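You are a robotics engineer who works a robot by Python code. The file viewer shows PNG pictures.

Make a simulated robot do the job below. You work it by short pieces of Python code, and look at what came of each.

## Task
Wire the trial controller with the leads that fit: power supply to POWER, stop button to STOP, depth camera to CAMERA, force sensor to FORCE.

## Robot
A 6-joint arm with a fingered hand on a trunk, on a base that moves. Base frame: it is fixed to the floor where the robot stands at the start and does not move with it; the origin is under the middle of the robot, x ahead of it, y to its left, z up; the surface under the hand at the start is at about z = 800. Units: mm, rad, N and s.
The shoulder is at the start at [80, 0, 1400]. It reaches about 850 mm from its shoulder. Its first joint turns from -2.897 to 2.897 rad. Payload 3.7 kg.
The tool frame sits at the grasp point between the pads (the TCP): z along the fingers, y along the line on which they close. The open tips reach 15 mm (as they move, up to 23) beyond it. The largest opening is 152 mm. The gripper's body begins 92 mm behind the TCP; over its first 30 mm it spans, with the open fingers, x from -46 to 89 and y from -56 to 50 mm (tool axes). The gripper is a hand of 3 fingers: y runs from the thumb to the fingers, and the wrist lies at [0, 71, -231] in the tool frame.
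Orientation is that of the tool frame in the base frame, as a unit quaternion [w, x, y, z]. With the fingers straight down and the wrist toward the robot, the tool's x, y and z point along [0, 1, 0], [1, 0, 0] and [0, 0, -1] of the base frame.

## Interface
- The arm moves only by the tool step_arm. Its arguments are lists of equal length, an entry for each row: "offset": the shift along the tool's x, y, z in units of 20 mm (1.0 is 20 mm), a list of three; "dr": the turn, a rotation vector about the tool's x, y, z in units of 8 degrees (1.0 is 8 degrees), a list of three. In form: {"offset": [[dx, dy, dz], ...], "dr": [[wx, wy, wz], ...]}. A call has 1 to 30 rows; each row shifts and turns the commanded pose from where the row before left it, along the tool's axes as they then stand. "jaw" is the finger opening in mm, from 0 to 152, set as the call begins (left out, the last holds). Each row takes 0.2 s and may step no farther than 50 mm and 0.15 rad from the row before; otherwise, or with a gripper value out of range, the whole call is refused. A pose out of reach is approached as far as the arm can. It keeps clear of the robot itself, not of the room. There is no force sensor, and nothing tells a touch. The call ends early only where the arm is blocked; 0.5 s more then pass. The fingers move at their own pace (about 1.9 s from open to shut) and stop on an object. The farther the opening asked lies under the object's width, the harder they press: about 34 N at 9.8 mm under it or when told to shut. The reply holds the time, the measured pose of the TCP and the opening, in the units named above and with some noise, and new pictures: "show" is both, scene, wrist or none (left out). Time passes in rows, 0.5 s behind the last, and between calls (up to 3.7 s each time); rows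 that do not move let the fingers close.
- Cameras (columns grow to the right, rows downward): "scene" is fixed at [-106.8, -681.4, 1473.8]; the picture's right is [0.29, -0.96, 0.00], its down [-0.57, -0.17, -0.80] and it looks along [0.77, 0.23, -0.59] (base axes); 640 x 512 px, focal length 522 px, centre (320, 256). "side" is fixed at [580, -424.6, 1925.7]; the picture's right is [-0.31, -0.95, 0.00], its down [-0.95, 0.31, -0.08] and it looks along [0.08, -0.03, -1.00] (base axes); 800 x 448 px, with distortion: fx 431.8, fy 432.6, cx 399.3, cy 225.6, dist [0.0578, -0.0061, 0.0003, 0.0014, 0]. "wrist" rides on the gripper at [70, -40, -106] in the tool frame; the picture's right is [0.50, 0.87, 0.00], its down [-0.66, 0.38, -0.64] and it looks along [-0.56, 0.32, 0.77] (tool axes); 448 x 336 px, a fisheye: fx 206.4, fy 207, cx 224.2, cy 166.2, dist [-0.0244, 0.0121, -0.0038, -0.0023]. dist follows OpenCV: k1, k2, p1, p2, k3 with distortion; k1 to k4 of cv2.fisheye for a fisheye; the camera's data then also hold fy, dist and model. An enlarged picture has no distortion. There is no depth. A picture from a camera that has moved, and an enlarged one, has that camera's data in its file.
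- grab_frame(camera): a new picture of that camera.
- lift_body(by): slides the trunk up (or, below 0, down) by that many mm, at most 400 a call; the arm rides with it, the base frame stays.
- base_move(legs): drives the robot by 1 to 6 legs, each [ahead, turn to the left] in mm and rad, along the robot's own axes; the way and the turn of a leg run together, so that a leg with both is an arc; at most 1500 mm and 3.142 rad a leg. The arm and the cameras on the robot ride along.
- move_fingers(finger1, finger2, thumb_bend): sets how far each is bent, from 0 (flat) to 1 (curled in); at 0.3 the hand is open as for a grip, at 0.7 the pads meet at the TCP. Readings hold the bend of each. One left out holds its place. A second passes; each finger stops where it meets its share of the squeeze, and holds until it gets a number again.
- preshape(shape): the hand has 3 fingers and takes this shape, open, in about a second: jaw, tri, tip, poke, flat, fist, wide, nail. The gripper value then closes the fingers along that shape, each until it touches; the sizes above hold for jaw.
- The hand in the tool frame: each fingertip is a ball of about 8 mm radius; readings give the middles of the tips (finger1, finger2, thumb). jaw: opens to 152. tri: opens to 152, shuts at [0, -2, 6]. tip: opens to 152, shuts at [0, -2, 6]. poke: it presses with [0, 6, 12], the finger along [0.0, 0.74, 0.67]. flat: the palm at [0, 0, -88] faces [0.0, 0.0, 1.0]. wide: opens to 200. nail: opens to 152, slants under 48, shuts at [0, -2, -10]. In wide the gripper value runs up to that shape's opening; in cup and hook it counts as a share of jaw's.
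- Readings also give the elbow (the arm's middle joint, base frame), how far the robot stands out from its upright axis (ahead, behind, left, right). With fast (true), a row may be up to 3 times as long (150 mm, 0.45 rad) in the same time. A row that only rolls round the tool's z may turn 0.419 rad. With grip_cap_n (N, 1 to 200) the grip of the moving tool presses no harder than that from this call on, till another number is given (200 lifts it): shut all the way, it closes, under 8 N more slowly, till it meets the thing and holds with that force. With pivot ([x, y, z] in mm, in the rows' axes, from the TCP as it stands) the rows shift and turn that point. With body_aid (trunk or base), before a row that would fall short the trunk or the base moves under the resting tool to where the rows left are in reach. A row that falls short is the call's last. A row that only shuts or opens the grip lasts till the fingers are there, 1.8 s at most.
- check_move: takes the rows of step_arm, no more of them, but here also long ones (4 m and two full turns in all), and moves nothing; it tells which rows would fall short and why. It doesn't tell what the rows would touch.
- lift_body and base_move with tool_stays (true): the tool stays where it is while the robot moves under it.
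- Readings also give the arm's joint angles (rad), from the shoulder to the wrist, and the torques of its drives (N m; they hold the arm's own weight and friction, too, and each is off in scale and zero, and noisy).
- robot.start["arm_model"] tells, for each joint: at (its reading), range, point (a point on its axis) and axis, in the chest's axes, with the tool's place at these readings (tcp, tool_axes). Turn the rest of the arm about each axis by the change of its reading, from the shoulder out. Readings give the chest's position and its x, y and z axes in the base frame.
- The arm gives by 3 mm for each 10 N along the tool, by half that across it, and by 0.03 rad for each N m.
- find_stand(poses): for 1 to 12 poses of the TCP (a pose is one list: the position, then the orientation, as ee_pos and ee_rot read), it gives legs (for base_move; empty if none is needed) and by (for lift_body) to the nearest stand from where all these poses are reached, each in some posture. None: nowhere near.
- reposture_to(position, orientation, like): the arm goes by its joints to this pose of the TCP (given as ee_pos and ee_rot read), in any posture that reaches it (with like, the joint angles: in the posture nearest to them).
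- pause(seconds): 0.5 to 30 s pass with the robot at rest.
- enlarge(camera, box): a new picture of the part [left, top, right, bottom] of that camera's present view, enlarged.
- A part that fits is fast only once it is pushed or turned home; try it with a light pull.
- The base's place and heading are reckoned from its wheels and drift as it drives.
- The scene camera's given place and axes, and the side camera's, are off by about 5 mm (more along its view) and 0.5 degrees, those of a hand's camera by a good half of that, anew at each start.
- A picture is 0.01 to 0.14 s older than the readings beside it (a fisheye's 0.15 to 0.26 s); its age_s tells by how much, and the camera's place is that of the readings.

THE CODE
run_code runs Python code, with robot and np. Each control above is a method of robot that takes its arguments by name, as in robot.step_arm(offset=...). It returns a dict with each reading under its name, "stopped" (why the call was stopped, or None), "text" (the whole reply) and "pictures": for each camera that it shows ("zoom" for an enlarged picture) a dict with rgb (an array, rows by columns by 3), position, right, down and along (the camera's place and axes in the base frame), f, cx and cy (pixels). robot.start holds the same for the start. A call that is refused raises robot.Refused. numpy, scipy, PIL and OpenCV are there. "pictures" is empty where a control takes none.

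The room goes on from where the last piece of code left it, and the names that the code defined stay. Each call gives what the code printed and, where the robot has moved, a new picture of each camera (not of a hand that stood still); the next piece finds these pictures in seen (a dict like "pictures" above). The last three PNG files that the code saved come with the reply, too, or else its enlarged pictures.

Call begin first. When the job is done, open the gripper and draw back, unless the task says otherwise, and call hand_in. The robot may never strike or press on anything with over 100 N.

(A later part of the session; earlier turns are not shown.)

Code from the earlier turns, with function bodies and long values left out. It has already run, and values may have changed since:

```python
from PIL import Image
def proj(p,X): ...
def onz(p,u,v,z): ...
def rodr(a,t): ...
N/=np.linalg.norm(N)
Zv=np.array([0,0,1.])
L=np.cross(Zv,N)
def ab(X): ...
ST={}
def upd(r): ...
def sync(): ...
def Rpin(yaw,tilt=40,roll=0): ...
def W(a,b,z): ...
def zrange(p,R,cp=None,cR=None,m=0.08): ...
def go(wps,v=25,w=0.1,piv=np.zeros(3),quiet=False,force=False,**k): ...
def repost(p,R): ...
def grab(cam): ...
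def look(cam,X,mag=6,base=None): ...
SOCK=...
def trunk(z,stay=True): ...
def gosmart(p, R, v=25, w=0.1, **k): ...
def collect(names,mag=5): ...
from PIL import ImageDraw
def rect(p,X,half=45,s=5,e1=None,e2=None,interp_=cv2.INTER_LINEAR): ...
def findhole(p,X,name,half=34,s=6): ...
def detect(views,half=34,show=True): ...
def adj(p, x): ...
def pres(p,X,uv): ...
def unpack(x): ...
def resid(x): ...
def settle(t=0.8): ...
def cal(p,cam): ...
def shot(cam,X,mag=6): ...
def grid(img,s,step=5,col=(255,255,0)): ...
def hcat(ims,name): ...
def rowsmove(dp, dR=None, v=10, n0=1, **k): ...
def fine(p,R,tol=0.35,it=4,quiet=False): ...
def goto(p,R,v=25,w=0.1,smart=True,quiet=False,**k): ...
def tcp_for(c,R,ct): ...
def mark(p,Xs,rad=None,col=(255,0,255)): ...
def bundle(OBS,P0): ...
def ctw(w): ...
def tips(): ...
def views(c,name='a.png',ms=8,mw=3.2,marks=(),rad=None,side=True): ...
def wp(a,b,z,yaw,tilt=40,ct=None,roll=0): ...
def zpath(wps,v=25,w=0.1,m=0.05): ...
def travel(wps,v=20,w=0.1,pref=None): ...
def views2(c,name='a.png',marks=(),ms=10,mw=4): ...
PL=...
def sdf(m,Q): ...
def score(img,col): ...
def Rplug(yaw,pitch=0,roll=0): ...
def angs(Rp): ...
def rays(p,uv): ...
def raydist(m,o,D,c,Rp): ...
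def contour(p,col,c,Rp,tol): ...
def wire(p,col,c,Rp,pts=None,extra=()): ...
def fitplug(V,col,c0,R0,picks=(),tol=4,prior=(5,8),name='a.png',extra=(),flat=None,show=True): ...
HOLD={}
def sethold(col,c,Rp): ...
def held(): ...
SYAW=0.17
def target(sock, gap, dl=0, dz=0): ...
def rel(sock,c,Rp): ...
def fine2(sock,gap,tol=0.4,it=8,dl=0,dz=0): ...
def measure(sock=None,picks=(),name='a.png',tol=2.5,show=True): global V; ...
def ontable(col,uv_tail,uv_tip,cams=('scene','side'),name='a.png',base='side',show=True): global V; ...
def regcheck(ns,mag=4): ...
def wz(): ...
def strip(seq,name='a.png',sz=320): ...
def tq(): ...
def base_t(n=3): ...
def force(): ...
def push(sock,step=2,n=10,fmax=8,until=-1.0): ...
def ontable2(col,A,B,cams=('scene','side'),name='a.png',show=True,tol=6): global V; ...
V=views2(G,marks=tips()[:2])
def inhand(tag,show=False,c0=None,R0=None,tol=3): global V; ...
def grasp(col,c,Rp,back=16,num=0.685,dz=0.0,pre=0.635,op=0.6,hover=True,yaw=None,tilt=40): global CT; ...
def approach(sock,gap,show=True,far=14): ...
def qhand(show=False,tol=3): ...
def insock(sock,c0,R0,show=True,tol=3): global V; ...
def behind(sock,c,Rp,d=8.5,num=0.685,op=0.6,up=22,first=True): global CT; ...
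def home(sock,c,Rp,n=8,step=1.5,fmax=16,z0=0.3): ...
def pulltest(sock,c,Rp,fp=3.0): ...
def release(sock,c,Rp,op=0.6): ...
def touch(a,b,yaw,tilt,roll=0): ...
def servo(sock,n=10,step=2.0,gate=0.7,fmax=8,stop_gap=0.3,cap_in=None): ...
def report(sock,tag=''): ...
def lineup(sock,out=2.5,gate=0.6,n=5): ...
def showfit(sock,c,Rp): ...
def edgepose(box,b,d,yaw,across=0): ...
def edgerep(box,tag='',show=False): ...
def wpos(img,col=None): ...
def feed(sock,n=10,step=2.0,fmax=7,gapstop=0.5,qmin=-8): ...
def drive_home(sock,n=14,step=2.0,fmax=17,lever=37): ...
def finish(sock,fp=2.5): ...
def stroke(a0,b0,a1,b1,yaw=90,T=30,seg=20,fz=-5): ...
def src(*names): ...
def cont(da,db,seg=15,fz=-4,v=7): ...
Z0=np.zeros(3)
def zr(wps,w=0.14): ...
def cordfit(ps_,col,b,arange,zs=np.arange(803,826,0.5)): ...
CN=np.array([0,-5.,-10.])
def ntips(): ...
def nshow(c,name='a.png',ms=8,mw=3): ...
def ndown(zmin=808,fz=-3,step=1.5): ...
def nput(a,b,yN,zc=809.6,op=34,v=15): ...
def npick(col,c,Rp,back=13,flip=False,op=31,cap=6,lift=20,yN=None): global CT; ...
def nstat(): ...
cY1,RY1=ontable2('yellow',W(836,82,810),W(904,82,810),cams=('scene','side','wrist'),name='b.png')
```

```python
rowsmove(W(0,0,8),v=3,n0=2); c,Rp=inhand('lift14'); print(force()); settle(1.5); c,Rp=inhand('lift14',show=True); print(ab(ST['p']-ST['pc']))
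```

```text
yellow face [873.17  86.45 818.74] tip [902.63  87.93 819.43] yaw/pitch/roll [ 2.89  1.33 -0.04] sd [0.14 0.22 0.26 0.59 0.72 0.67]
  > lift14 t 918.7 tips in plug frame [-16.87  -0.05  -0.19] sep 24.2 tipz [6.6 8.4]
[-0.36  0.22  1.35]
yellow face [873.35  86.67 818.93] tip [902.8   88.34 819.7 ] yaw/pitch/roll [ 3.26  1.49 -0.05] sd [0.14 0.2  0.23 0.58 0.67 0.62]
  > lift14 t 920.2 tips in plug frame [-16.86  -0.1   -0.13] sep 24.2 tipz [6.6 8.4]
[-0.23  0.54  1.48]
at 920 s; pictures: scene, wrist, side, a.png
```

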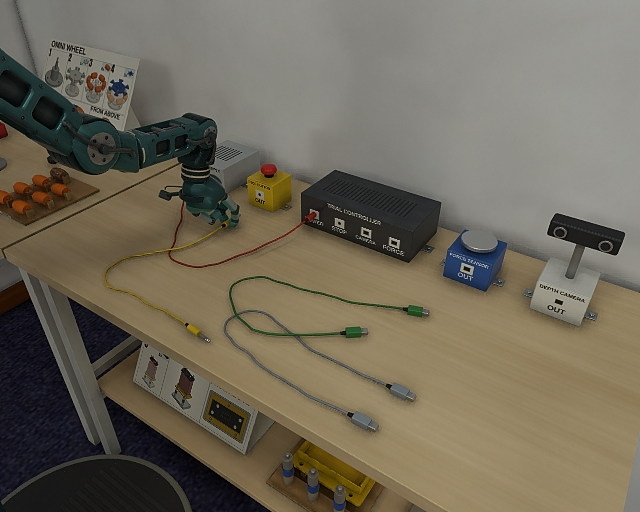

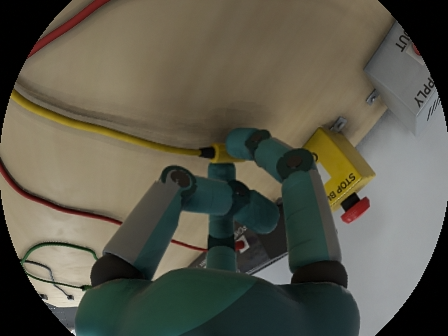

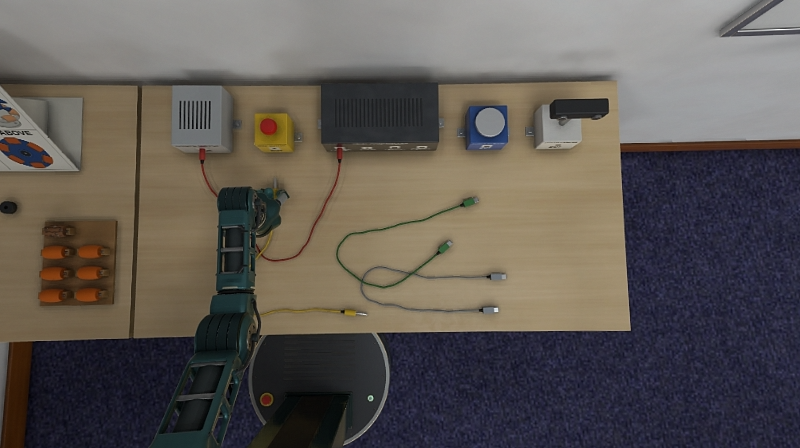

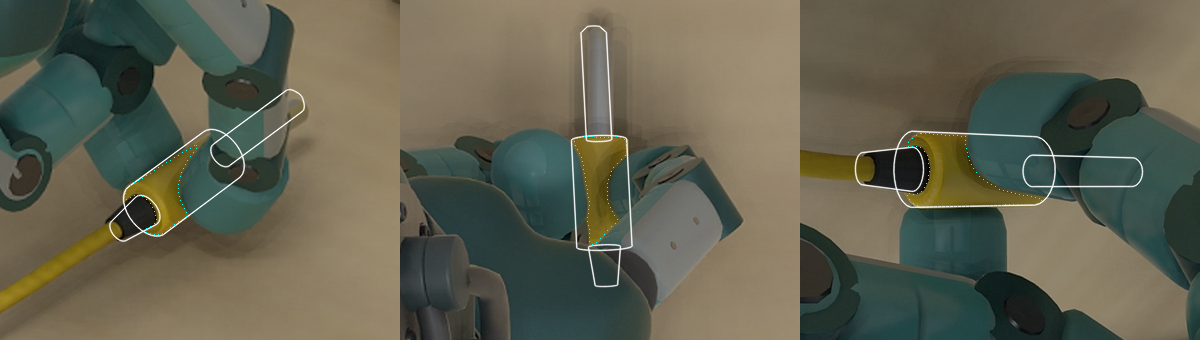

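```python
def ftips(): ft=np.array(ST['r']['fingertips'][:2]); print('sep',round(ft[0,0]-ft[1,0],1),ft[:,2])
c,Rp=held(); Rfix=rodr(Zv,np.radians(-1.3))@Rp; sethold('yellow',c,Rfix)
p1,R1=target('SB',70,dz=-8); travel([(p1,R1)],v=8,pref=1345); ftips()
p1,R1=target('SB',38); travel([(p1,R1)],v=6,pref=1300); ftips(); settle(0.5); fine(p1,R1,tol=0.6)
c,Rp,k,f,t,an,q,F=report('SB'); showfit('SB',c,Rp)
hcat([V[k]['rgb'] for k in V],'b.png')
```

```text
hold [ 0.91 21.45 14.82] [ 0.55 13.58 -5.55]
trunk 1353.5 None err [ 0.76 -0.07  0.2 ] [0. 0. 0.]
at [874.74  84.41 837.8 ] err [-1.3   0.85 -1.43] [0.11 0.21 0.08] q [-0.04  0.67  0.92  0.03 -1.83  0.14] chest z 1353.6
sep 24.2 [6.6 8.4]
at [909.48  83.08 848.7 ] err [ 1.43 -0.58  1.47] [0.11 0.21 0.08] q [-0.04  0.84  0.61  0.03 -1.69  0.13] chest z 1353.6
sep 24.2 [6.6 8.4]
fine 3 [0.82 0.69 1.17] [-0.1  -0.4   0.18] q [-0.04  0.83  0.64  0.03 -1.69  0.13]
 face [-37.    0.9  -1.2] tip [-7.5  0.6 -2.4] ang [-0.7 -2.4 -0.1] F [-1.6  0.   4.9] grip [-17.1  -0.9   1.6] sep 24.2 n 224
at 928 s; pictures: scene, wrist, side, a.png, b.png
```

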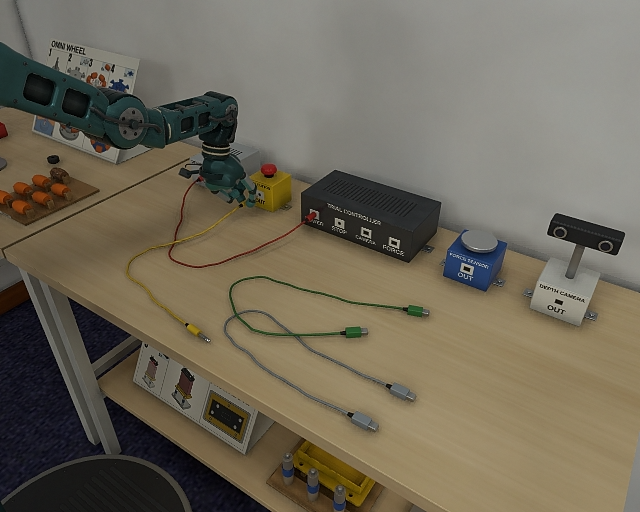

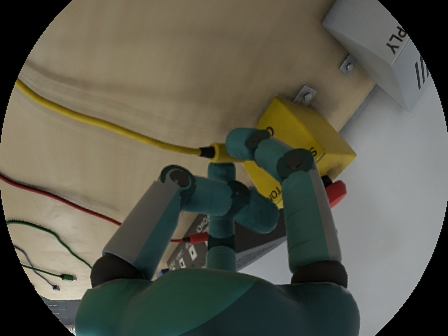

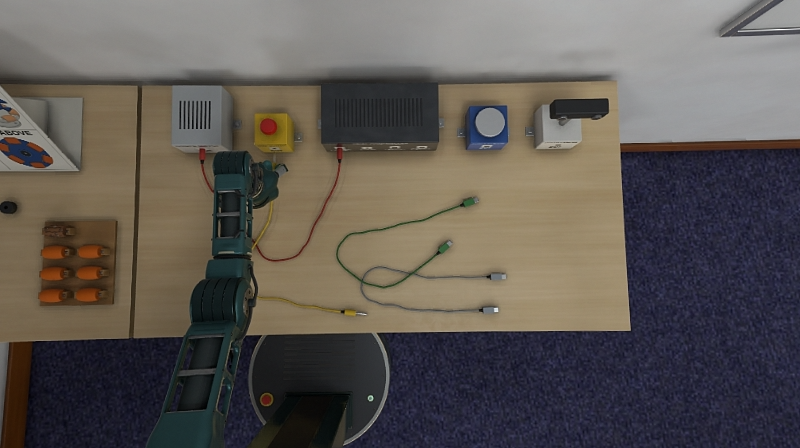

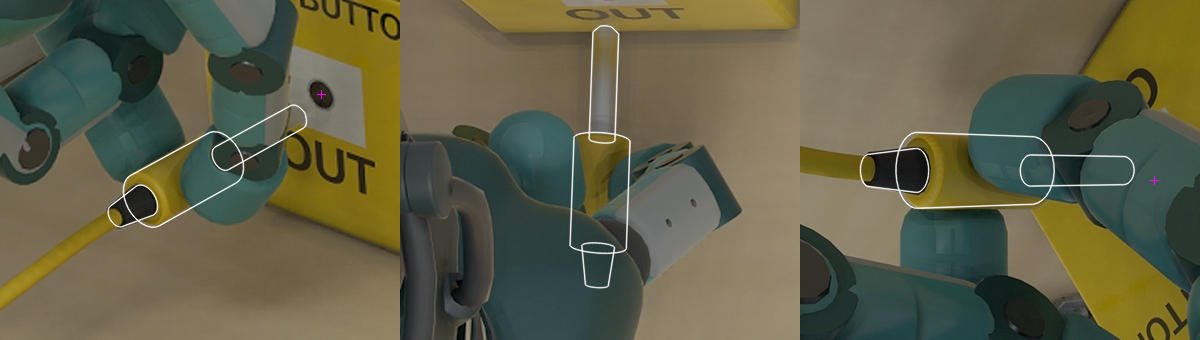

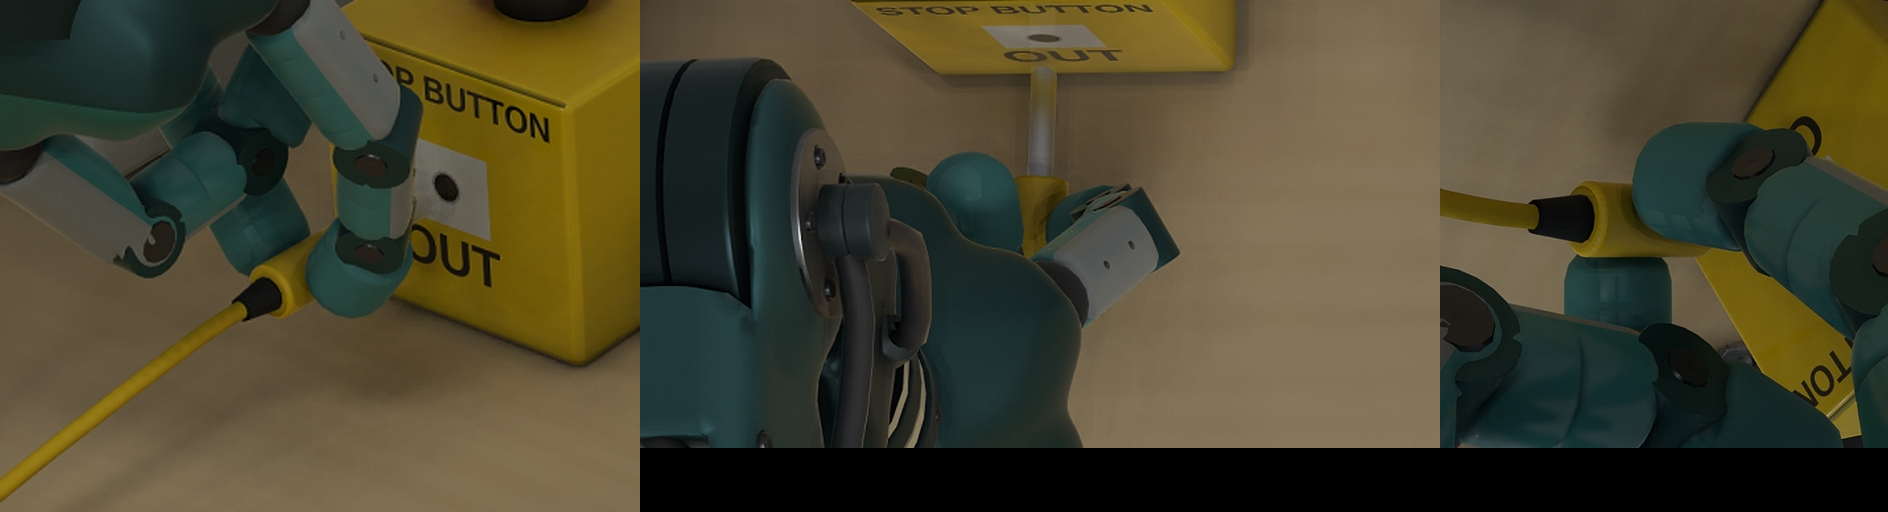

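```python
def crop(p,X,r=60,s=5,marks=(),g=0.8):
    u,v=proj(p,X); l=int(u-r);t=int(v-r); im=Image.fromarray(p['rgb']).crop((l,t,l+2*r,t+2*r)); a=np.array(im).astype(float)
    lo,hi=np.percentile(a,1),np.percentile(a,99.5); a=np.clip((a-lo)/(hi-lo+1),0,1)**g*255
    im=Image.fromarray(a.astype(np.uint8)).resize((2*r*s,2*r*s),Image.BICUBIC); dd=ImageDraw.Draw(im)
    for M in marks:
        M=np.atleast_2d(M); uv=(np.atleast_2d(proj(p,M))-[l,t])*s
        if len(M)==1: x,y=uv[0]; dd.line([x-6,y,x+6,y],fill=(255,0,255));dd.line([x,y-6,x,y+6],fill=(255,0,255))
        else:
            for x,y in uv: dd.ellipse([x-1,y-1,x+1,y+1],fill=(0,255,255))
    return im,(l,t,s)
def ringp(X,Rp,r,n=24): th=np.linspace(0,2*np.pi,n,endpoint=False); return X+r*(np.cos(th)[:,None]*Rp[:,1]+np.sin(th)[:,None]*Rp[:,2])
def tipview(sock,c,Rp,name='a.png',r=50,s=6):
    T=c+Rp[:,0]*PL[HOLD['col']]['pin']; ims=[]
    for cam in('scene','side'):
        p=shot(cam,T,12); im,o=crop(p,(T+SOCK[sock])/2,r,s,[SOCK[sock],T,ringp(T-Rp[:,0]*2.5,Rp,3.17)]); ims.append(im); print(cam,o,'px/mm',s*p['f']/np.linalg.norm(T-p['position']))
    hcat(ims,name)
tipview('SB',c,Rp)
```

```text
scene (283, 196, 6) px/mm 28.38349236929887
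side (348, 159, 6) px/mm 26.821879272792792
at 928 s; pictures: a.png
```

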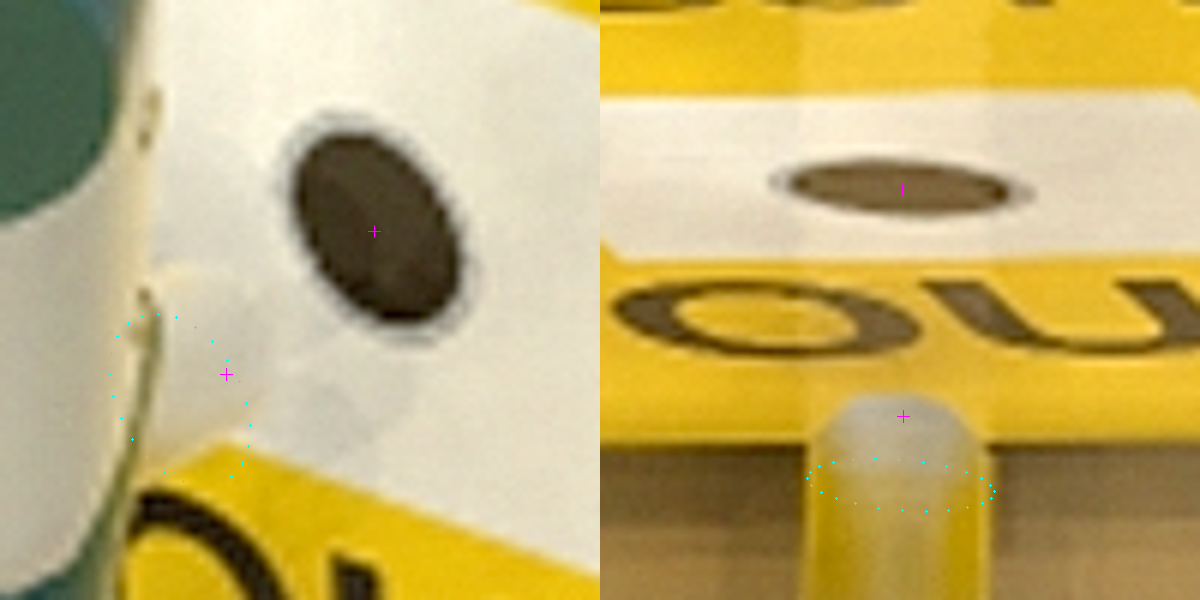

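```python
p0,R0=ST['p'].copy(),ST['R'].copy()
trunk(1315); sync(); settle(0.5); fine(p0+W(1,-0.4,0.8),R0,tol=0.5); ftips(); base_t(2)
c,Rp,k,f,t,an,q,F=report('SB'); tipview('SB',c,Rp,'a.png')
```

```text
trunk 1315.9 None err [ 2.04 -0.98  2.67] [-0.19 -0.25 -0.17]
fine 3 [-0.53  0.24 -0.5 ] [0. 0. 0.] q [-0.04  0.8   0.84  0.03 -1.87  0.14]
sep 24.2 [6.6 8.4]
 face [-35.9   1.   -1. ] tip [-6.4  1.  -2.7] ang [ 0.  -3.3 -0.1] F [ 0.3 -0.1 -0.7] grip [-17.7  -1.    1.4] sep 24.2 n 224
scene (284, 195, 6) px/mm 28.360062672556726
side (347, 157, 6) px/mm 26.8075337408774
at 934 s; pictures: scene, wrist, side, a.png
```

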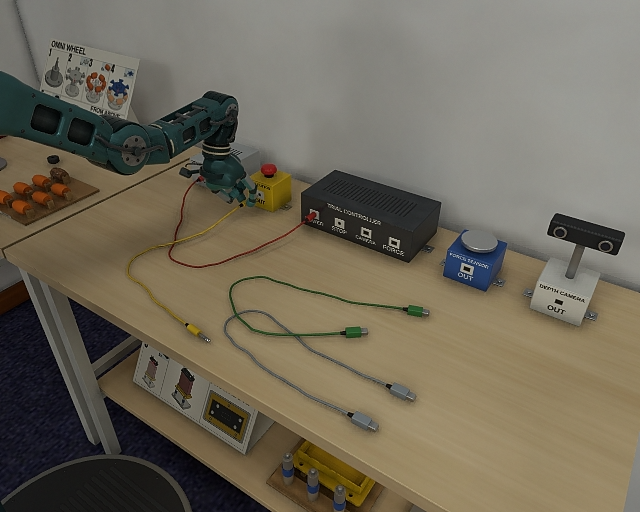

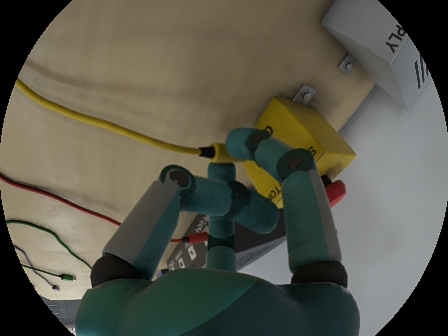

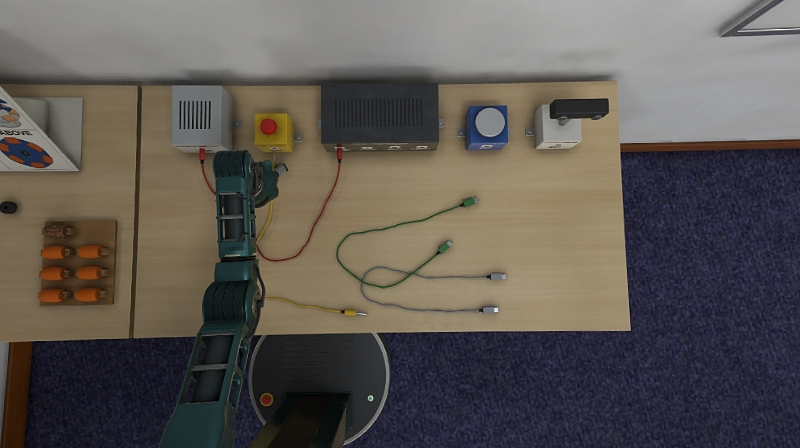

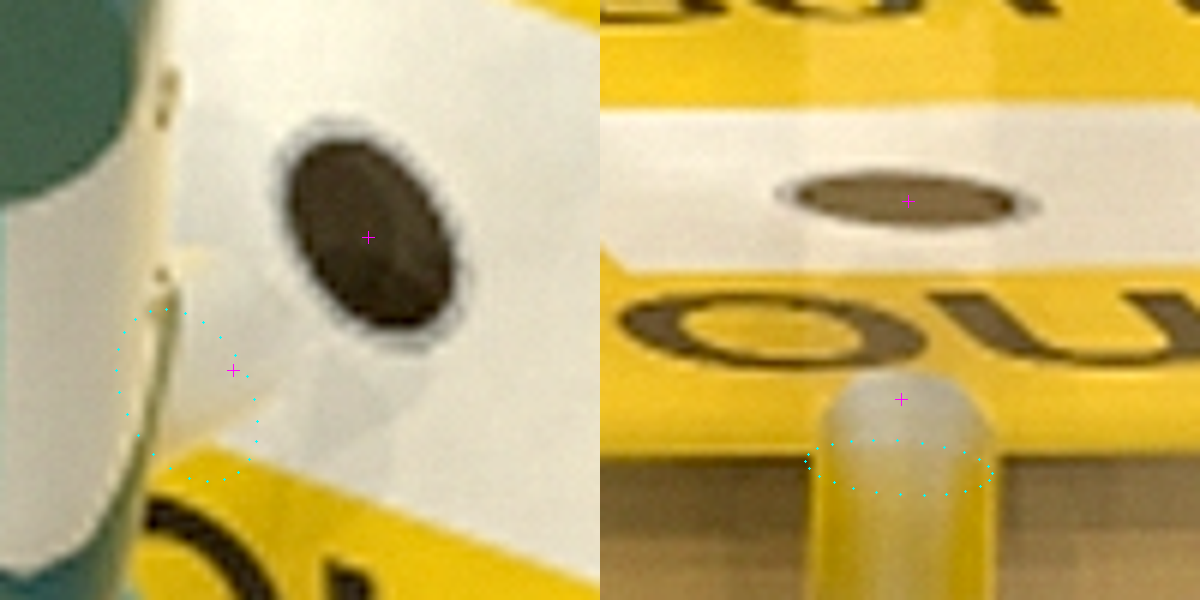

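```python
def sfeed(sock,n,step=2.5,fmax=6,line=None,gapstop=1.0,rep=True,kf=0.12):
    Rs=Rplug(SYAW); line=ST['p'].copy() if line is None else line; F=np.zeros(3)
    for i in range(n):
        e=Rs.T@(line-ST['p']); lat=np.clip(0.5*e[1:]-kf*F[1:],-0.7,0.7)
        rowsmove(Rs@np.r_[step,lat],n0=1); F=force()
        if rep:
            c,Rp,k,f,t,an,q,F=report(sock,f's{i} {(Rs.T@(ST["p"]-line)).round(1)}')
            if k<30 or q[2]>5 or f[0]>-gapstop: break
        else: print(i,(Rs.T@(ST['p']-line)).round(1),F.round(1)); ftips()
        if F[0]>fmax: break
LINE=ST['p'].copy()
sfeed('SB',6,line=LINE,fmax=4.5)
c,Rp=held(); showfit('SB',c,Rp); tipview('SB',c,Rp,'b.png',r=75,s=4)
```

```text
s0 [ 3.3  0.4 -0.7] face [-33.5   1.5  -1. ] tip [-4.1  1.5 -2.6] ang [-0.  -3.1 -0.1] F [ 0.6 -0.2 -0.5] grip [-16.7  -1.1   0.9] sep 24.2 n 221
s1 [4.7 1.  0.2] face [-31.5   1.2  -0. ] tip [-2.1  1.4 -1.8] ang [ 0.4 -3.4 -0.1] F [0.2 0.2 0.5] grip [-17.3  -0.2   0.7] sep 24.2 n 220
s2 [8.7 0.6 0.2] face [-27.2  -0.8  -0.3] tip [ 2.2  1.5 -1.4] ang [ 4.5 -2.1  0.1] F [ 0.4  0.1 -0.1] grip [-17.5   2.8   1.4] sep 24.2 n 101
s3 [9.7 0.2 0.4] face [-24.8  -1.6   0.2] tip [ 4.5  1.4 -0.6] ang [ 5.8 -1.6  0.2] F [ 0.5  0.2 -0.2] grip [-18.8   3.7   1.2] sep 24.2 n 100
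s4 [12.3 -2.3 -0.2] face [-22.7  -2.4   0.1] tip [ 6.7  0.7 -0.6] ang [ 5.9 -1.5  0.2] F [ 0.4 -0.7 -0.2] grip [-18.5   1.9   0.7] sep 24.2 n 99
s5 [15.6 -0.9  1.9] face [-19.6  -2.3   1.9] tip [9.7 0.8 1.3] ang [ 6.  -1.   0.2] F [ 0.1 -0.5  0.7] grip [-18.1   3.3   1.2] sep 24.2 n 97
scene (235, 194, 4) px/mm 18.78332642192814
side (320, 175, 4) px/mm 17.86739056811933
at 937 s; pictures: scene, wrist, side, a.png, b.png
```

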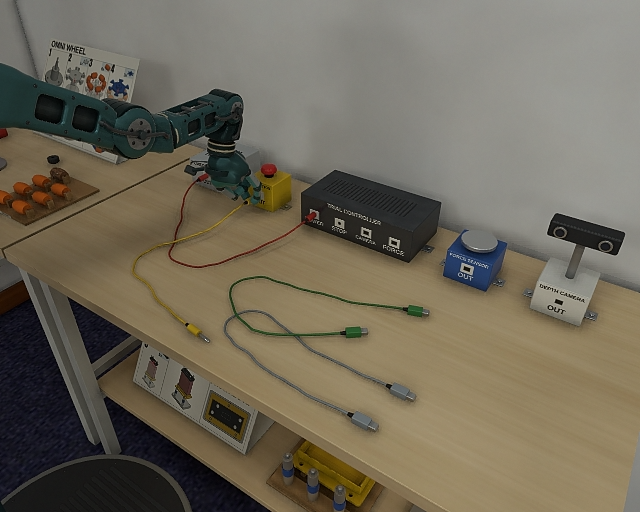

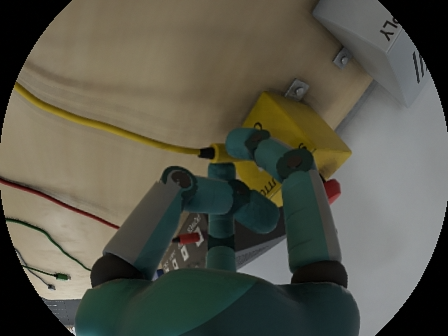

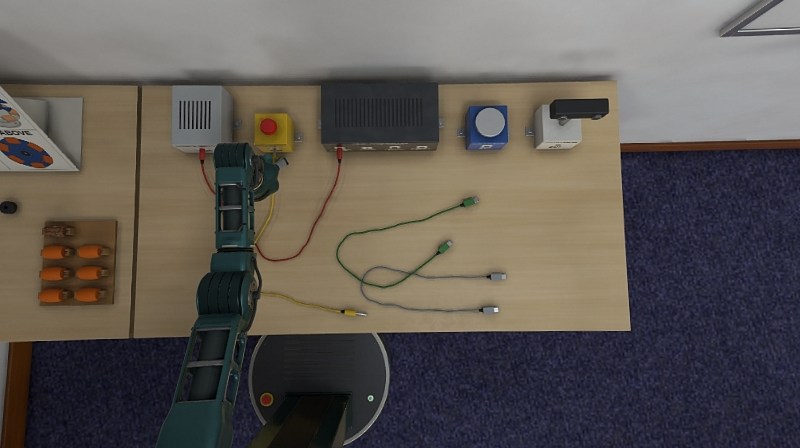

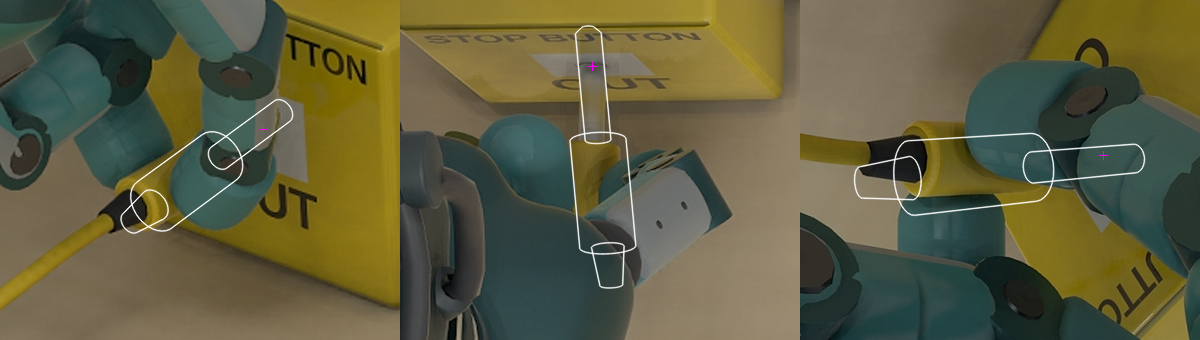

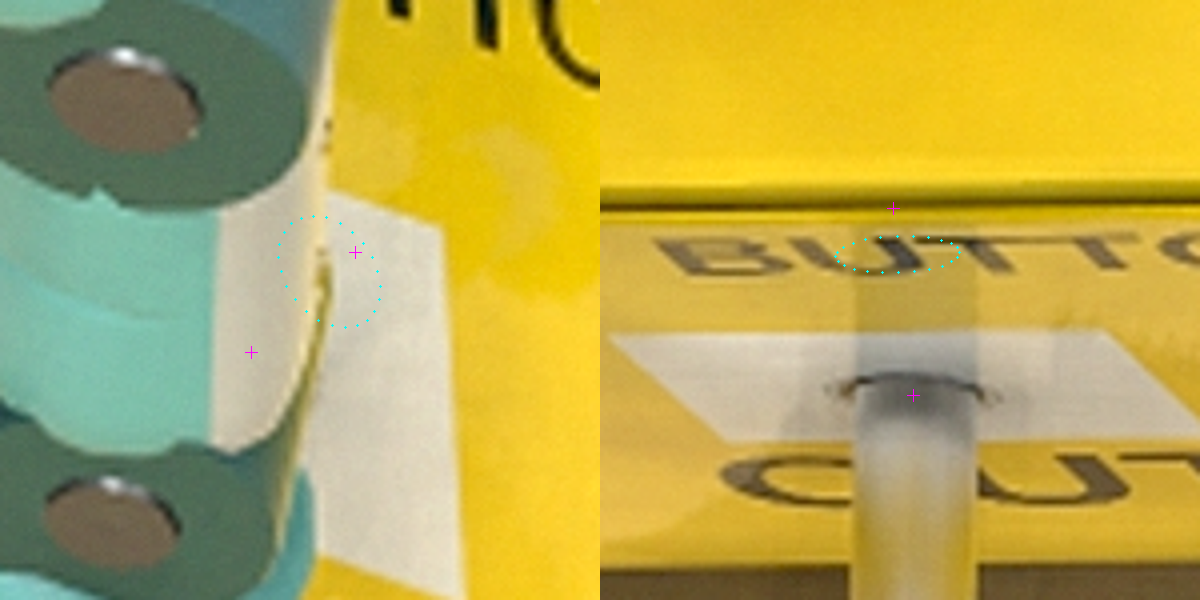

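```python
Rs=Rplug(SYAW); HOLD.update(c=R0.T@(SOCK['SB']-Rs[:,0]*35.3-LINE),R=R0.T@Rs)
def sfeed2(sock,line,gap0,n=12,step=2.5,fmax=5,kf=0.12,gapstop=-1):
    Rs=Rplug(SYAW); F=force()
    for i in range(n):
        e=Rs.T@(line-ST['p']); lat=np.clip(0.35*e[1:]-kf*F[1:],-0.6,0.6)
        rowsmove(Rs@np.r_[step,lat],n0=2); F=force(); e=Rs.T@(ST['p']-line); ft=np.array(ST['r']['fingertips'][:2])
        print(i,'gap',round(gap0-e[0],1),'lat',e[1:].round(1),'F',F.round(1),'sep',round(ft[0,0]-ft[1,0],1),ft[:,2])
        if F[0]>fmax or gap0-e[0]<gapstop: break
def look3(X,name='a.png',ms=12,mw=4,marks=()):
    ims=[]
    for cam,m in[('scene',ms),('side',ms),('wrist',mw)]:
        p=shot(cam,X,m); a=np.array(mark(p,marks)); a=np.clip(255*(a/255.)**0.7,0,255).astype(np.uint8); u,v=proj(p,X); h,w=a.shape[:2]
        l=int(np.clip(u-220,0,w-440));t=int(np.clip(v-200,0,max(0,h-400))); ims.append(a[t:t+400,l:l+440])
    hcat(ims,name)
sfeed2('SB',LINE,35.3,n=9,fmax=4)
look3(SOCK['SB']-N*20,marks=[SOCK['SB']])
```

```text
0 gap 17.3 lat [-0.2  0.9] F [0.9 0.  2.1] sep 24.2 [6.6 8.4]
1 gap 15.2 lat [-0.6 -0.4] F [ 3.9 -0.3  0.3] sep 24.2 [6.6 8.4]
2 gap 13.1 lat [0.1 0. ] F [3.6 0.8 0.7] sep 24.2 [6.6 8.4]
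3 gap 11.3 lat [ 0.  -0.2] F [3.7 1.5 1.4] sep 24.2 [6.6 8.4]
4 gap 9.4 lat [ 0.6 -2.6] F [4.9 1.7 0.2] sep 24.2 [6.6 8.4]
at 941 s; pictures: scene, wrist, side, a.png
```

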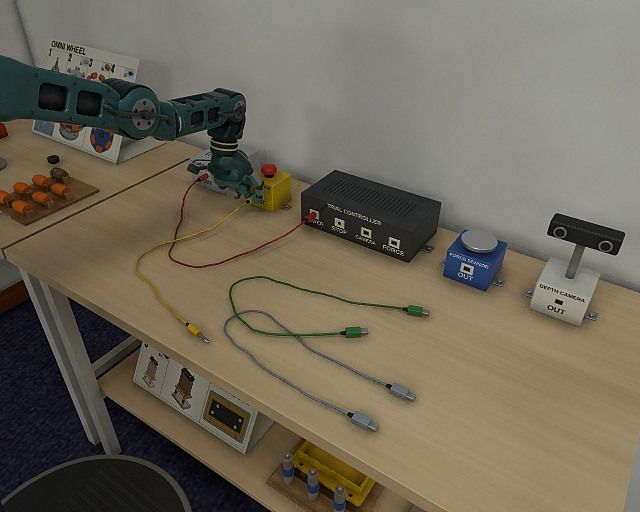

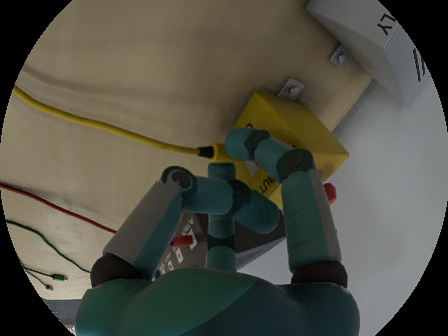

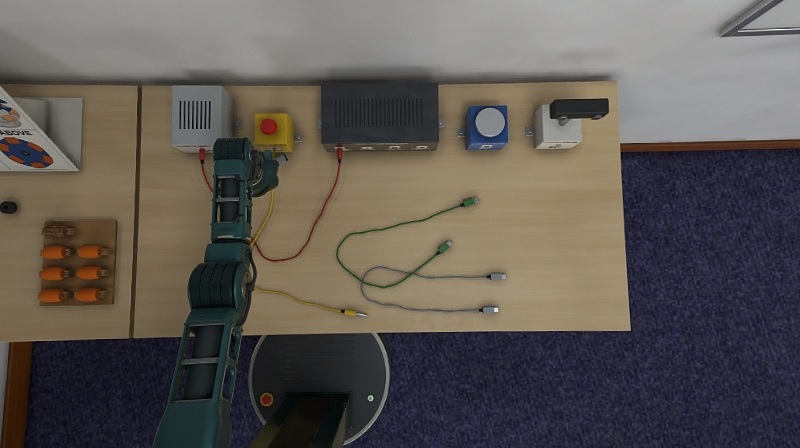

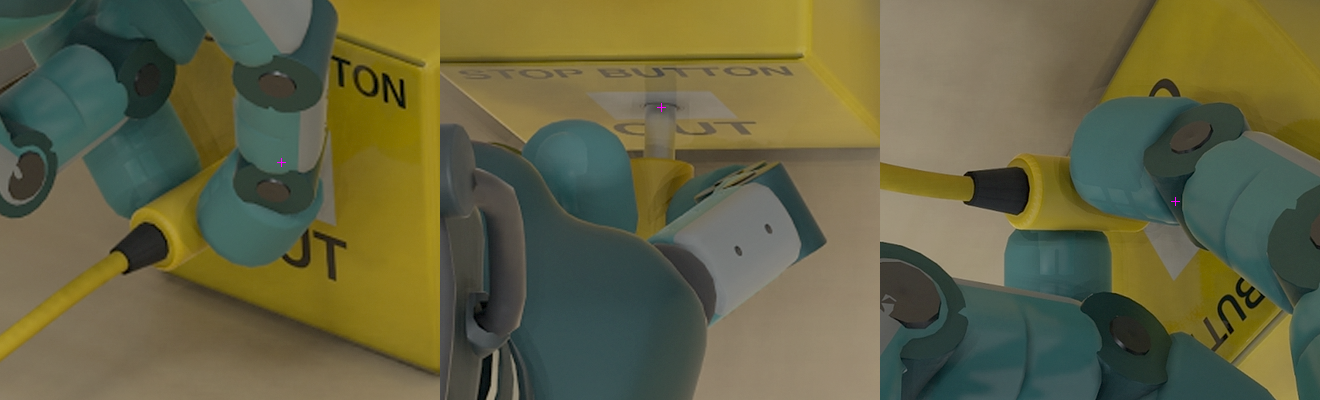

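```python
def wire3(sock,gap,col,name='a.png',dz=0,dl=0,pitch=0,yaw=0):
    Rp=Rplug(SYAW+yaw,pitch); c=SOCK[sock]-Rp[:,0]*gap+Zv*dz+L*dl
    Vv={cam:shot(cam,c-Rp[:,0]*10,m) for cam,m in [('scene',12),('side',12),('wrist',4)]}
    hcat([wire(Vv[k],col,c,Rp,None,[SOCK[sock]]) for k in Vv],name); return c,Rp
rowsmove(-Rs[:,0]*2.5,n0=1); print(force())
upd(robot.move_fingers(finger1=0.6,finger2=0.6)); sync()
CT=ctw(6.5); G=SOCK['SB']-Rs[:,0]*(12+36.5); g=ab(G)
go([wp(g[0]-3,g[1],g[2]+1,SYAW,38)],v=6,piv=CT); settle(0.5)
c,Rp=wire3('SB',12,'yellow')
```

```text
[ 2.4   1.25 -1.42]
at [908.83  81.5  842.2 ] err [-0.27 -0.57  0.39] [0.16 0.56 0.01] q [-0.03  0.6   1.16  0.   -1.81  0.02] chest z 1313.8
at 945 s; pictures: scene, wrist, side, a.png
```

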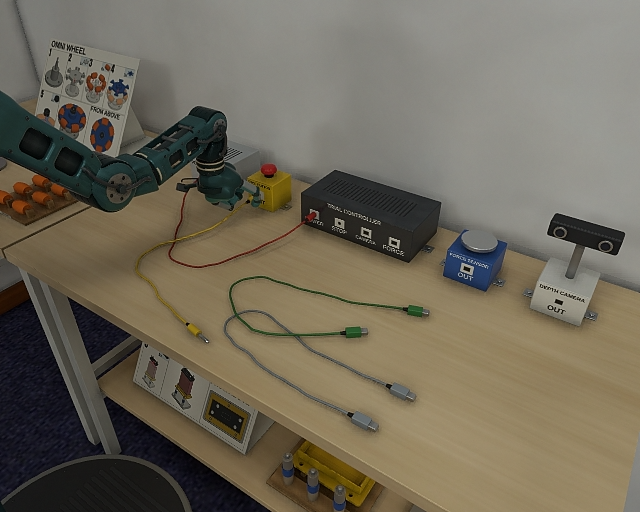

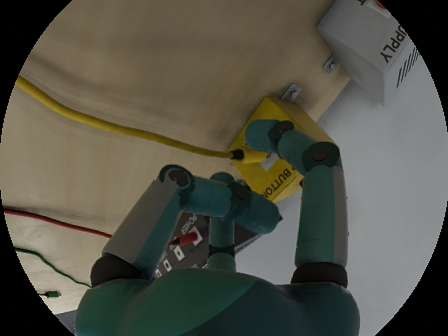

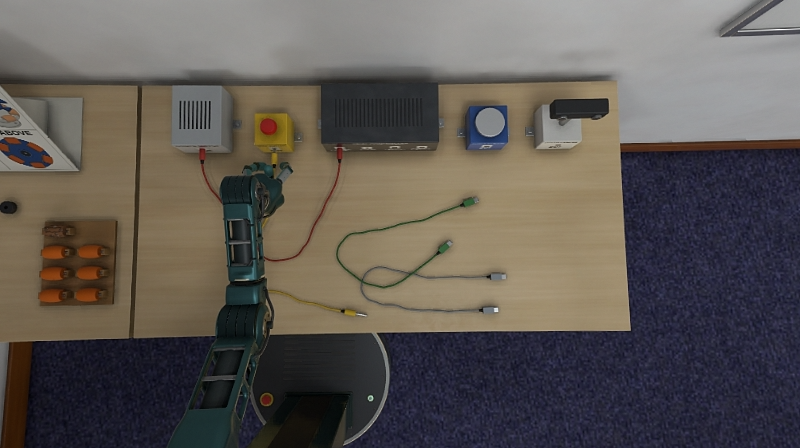

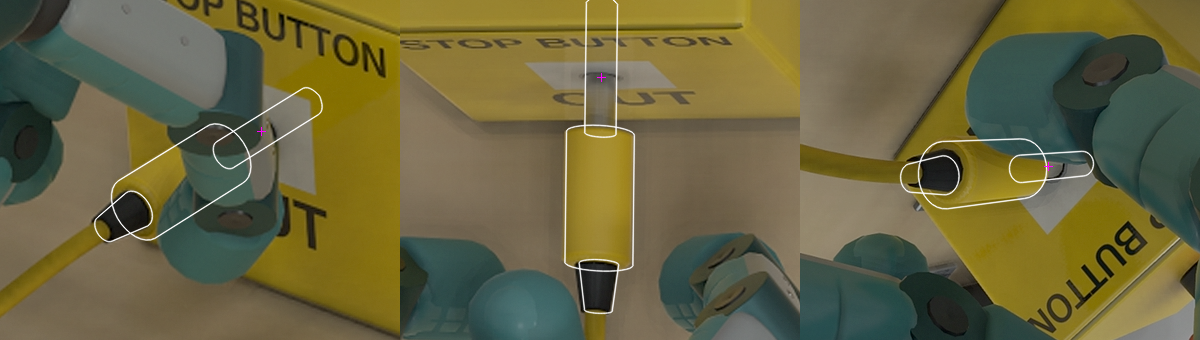

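```python
def regrip(sock,gap,col,num=0.72,dz=0.0,d=8.5):
    global CT
    Rs=Rplug(SYAW); CT=ctw(6.5); Rg=Rpin(SYAW,40); G=SOCK[sock]-Rs[:,0]*(gap+PL[col]['len']+d)+Zv*dz
    fine(tcp_for(G,Rg,CT),Rg,tol=0.6,it=4); base_t(2); upd(robot.move_fingers(finger1=num,finger2=num)); settle(0.5); print(ST['r']['fingertips'][:2],force())
    return tcp_for(G,Rg,CT)
LINE=regrip('SB',11.7,'yellow')
sfeed2('SB',LINE,11.7,n=12,step=2.0,fmax=15,gapstop=-4.5)
c,Rp=wire3('SB',0,'yellow')
```

```text
fine 3 [-0.65 -1.81 -1.22] [0.33 0.15 0.11] q [-0.03  0.58  1.18  0.01 -1.75  0.02]
[[8.3, 4.7, 5.9], [-8.1, 5.5, 5.7]] [-1.64 -0.08 -1.54]
0 gap 11.6 lat [-0.4  0.6] F [-0.  -0.3  2.6] sep 16.4 [5.9 5.7]
1 gap 10.6 lat [ 0.4 -1.3] F [3.2 0.2 1. ] sep 16.0 [5.6 5.7]
2 gap 9.2 lat [-0.8 -1.2] F [4.6 0.  0.9] sep 16.3 [5.6 5. ]
3 gap 8.8 lat [ 0.3 -2.5] F [6.1 0.3 2.1] sep 16.3 [5.6 5. ]
4 gap 7.9 lat [ 1.1 -0.9] F [8.  0.  2.5] sep 16.3 [5.6 5. ]
5 gap 6.8 lat [ 0.2 -0.9] F [9.6 0.  2.2] sep 14.7 [3.8 5. ]
6 gap 2.4 lat [-1.  -2.6] F [ 7.3 -0.3  3.5] sep 15.9 [3.7 5. ]
7 gap 0.8 lat [-0.9 -1.5] F [7.9 0.1 2.1] sep 16.0 [6.2 6.2]
8 gap -1.2 lat [ 0.6 -0.6] F [7.4 0.8 3.9] sep 16.5 [5.7 5.8]
9 gap -1.7 lat [-0.8 -0.1] F [ 7.6 -0.4  3.5] sep 16.5 [5.7 5.8]
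10 gap -4.4 lat [-0.4 -1. ] F [7.2 0.2 7.7] sep 16.7 [3.8 3.8]
11 gap -4.8 lat [-0.3 -1.1] F [11.6  0.7  5.3] sep 16.7 [3.8 3.8]
at 961 s; pictures: scene, wrist, side, a.png
```

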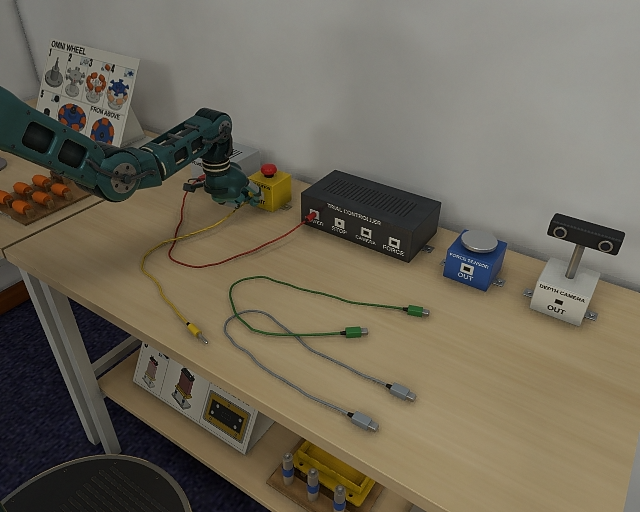

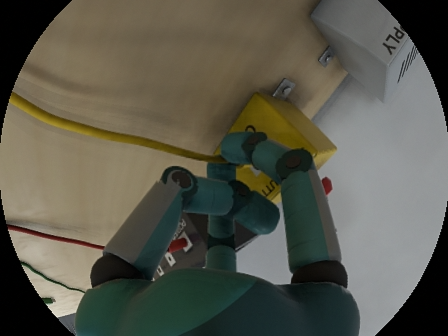

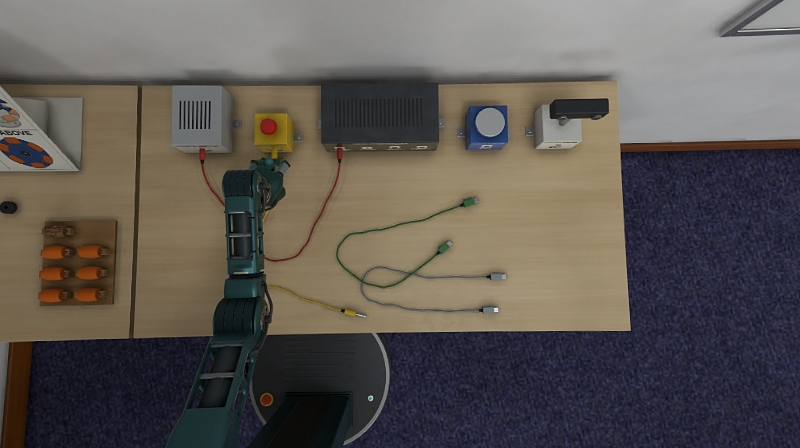

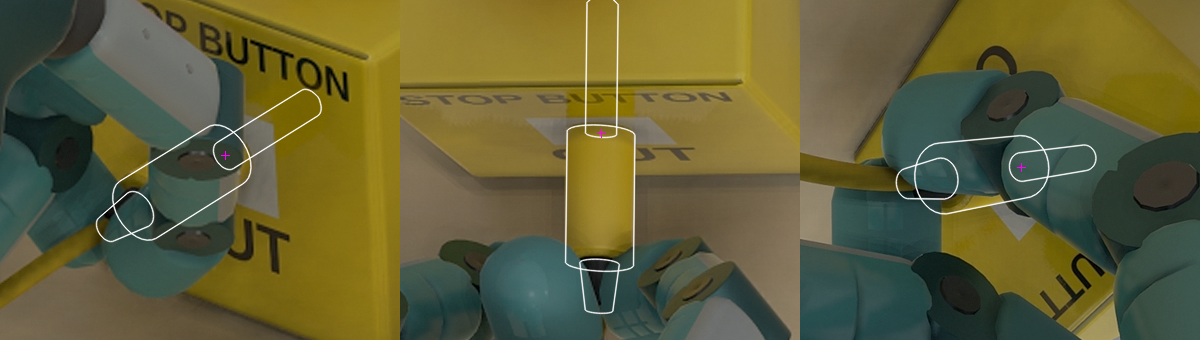

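```python
def finish2(sock,col,fp=2.5,seat=1.5):
    Rs=Rplug(SYAW)
    if seat: rowsmove(Rs[:,0]*seat,n0=2); print('seat',force().round(1),ST['r']['fingertips'][:2])
    for i in range(12):
        F=force(); st=3.0 if F[0]>4 else 1.5
        rowsmove(Rs@np.r_[-st,np.clip(-0.25*F[1],-1,1),np.clip(-0.25*F[2],-1,1)],n0=1); F=force()
        if F[0]<-fp: break
    print('pull',i,F.round(1),ST['r']['fingertips'][:2]); wire3(sock,0,col,'b.png')
    rowsmove(Rs[:,0]*2,n0=0); upd(robot.move_fingers(finger1=0.6,finger2=0.6)); sync(); rowsmove(W(-5,0,16),v=8,n0=0); rowsmove(W(-40,0,25),v=15,n0=2)
    return wire3(sock,0,col,'a.png')
c,Rp=finish2('SB','yellow')
```

```text
seat [12.4  1.4  6.1] [[6.6, 4.1, 3.3], [-8.2, 4.7, 3.8]]
pull 6 [-5.3  0.2 -0.4] [[7.8, 4.7, 5.3], [-7.6, 5.5, 5.0]]
at 969 s; pictures: scene, wrist, side, b.png, a.png
```

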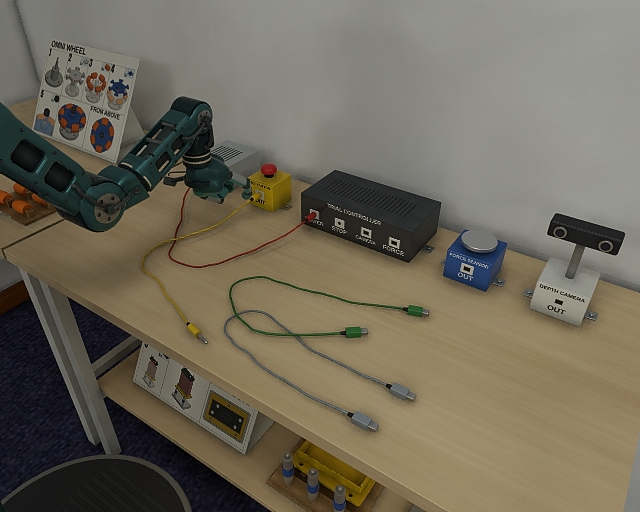

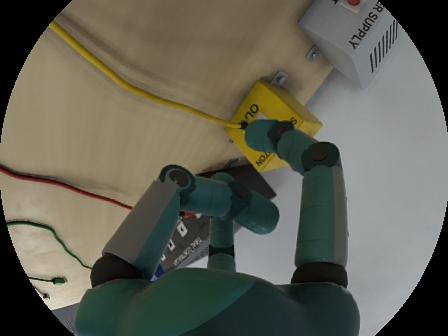

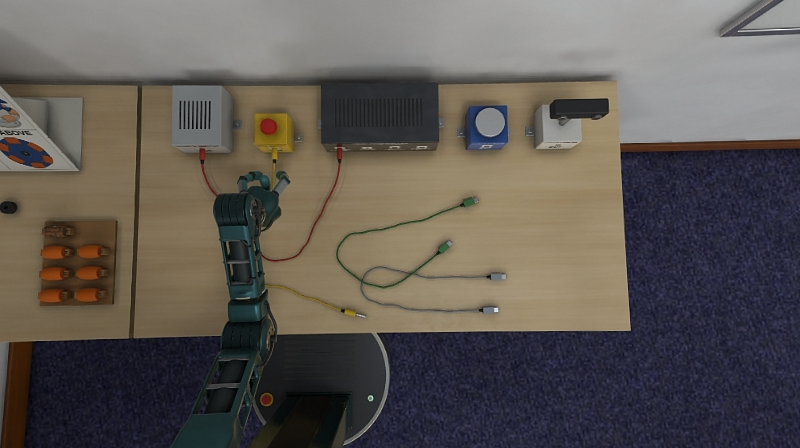

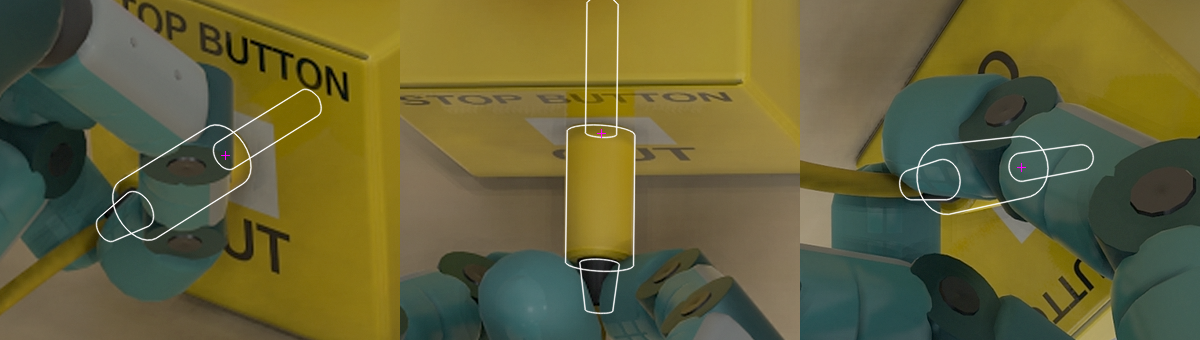

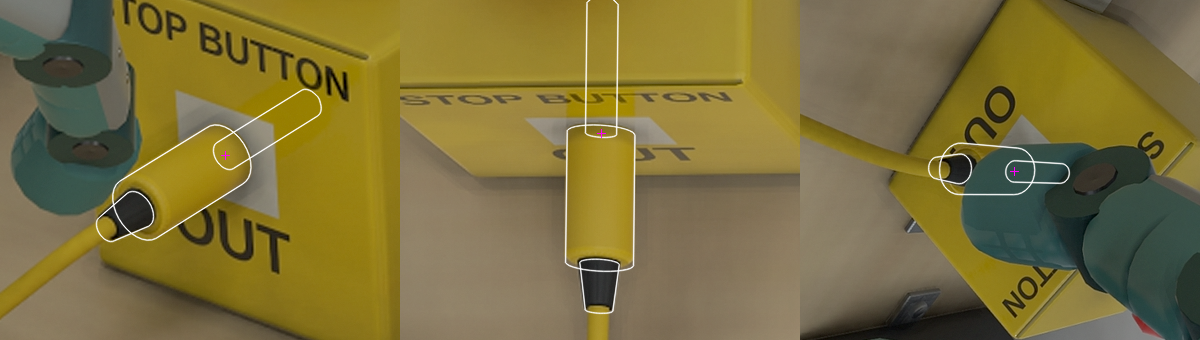

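```python
for a in (820,840,860): print(a,[zrange(*wp(a,-153,z,yw,0,ct=CN),m=0.05) for yw in (-90,-100) for z in (810,835)])
CT=CN.copy()
travel([wp(800,40,895,0,35),wp(740,-20,895,-60,35),wp(690,-60,895,-110,25)],v=25,w=0.14)
travel([wp(600,-90,880,-190,0)],v=25,w=0.14)
upd(robot.preshape(shape='nail')); sync(); rowsmove(Z0,n0=1,jaw=31,grip_cap_n=20); settle(0.8)
ps=cal(grab('scene'),'scene'); A=onz(ps,186,323,810);B=onz(ps,209,342,810); print(ab(A),ab(B))
cY2,RY2=ontable2('yellow',A,B,cams=('scene','wrist'),name='b.png')
```

```text
820 [(np.int64(1220), np.int64(1250)), (np.int64(1240), np.int64(1270)), (np.int64(1210), np.int64(1280)), (np.int64(1230), np.int64(1300))]
840 [(np.int64(1180), np.int64(1200)), (np.int64(1210), np.int64(1220)), (np.int64(1170), np.int64(1240)), (np.int64(1200), np.int64(1260))]
860 [(np.int64(1120), np.int64(1130)), (np.int64(1140), np.int64(1150)), (np.int64(1130), np.int64(1180)), (np.int64(1150), np.int64(1210))]
trunk 1418.5 None err [-0.46  1.11  0.8 ] [ 0.03 -0.07  0.18]
at [687.11 -68.01 887.6 ] err [ 0.1   0.22 -0.45] [-0.02 -0.12 -0.1 ] q [ 0.28  0.23  1.59  0.27 -1.8   1.71] chest z 1418.5
at [594.19 -88.63 871.2 ] err [-0.89  0.5   1.2 ] [ 0.02 -0.32 -0.51] q [ 0.65 -0.18  1.98  0.33 -1.18  2.63] chest z 1418.2
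[559.81 -79.75 810.  ] [ 548.15 -149.33  810.  ]
yellow face [ 550.19 -120.5   811.48] tip [ 543.29 -149.17  810.65] yaw/pitch/roll [-103.53   -1.61   -0.04] sd [0.17 0.17 0.22 0.68 0.55 0.59]
at 983 s; pictures: scene, wrist, side, b.png
```

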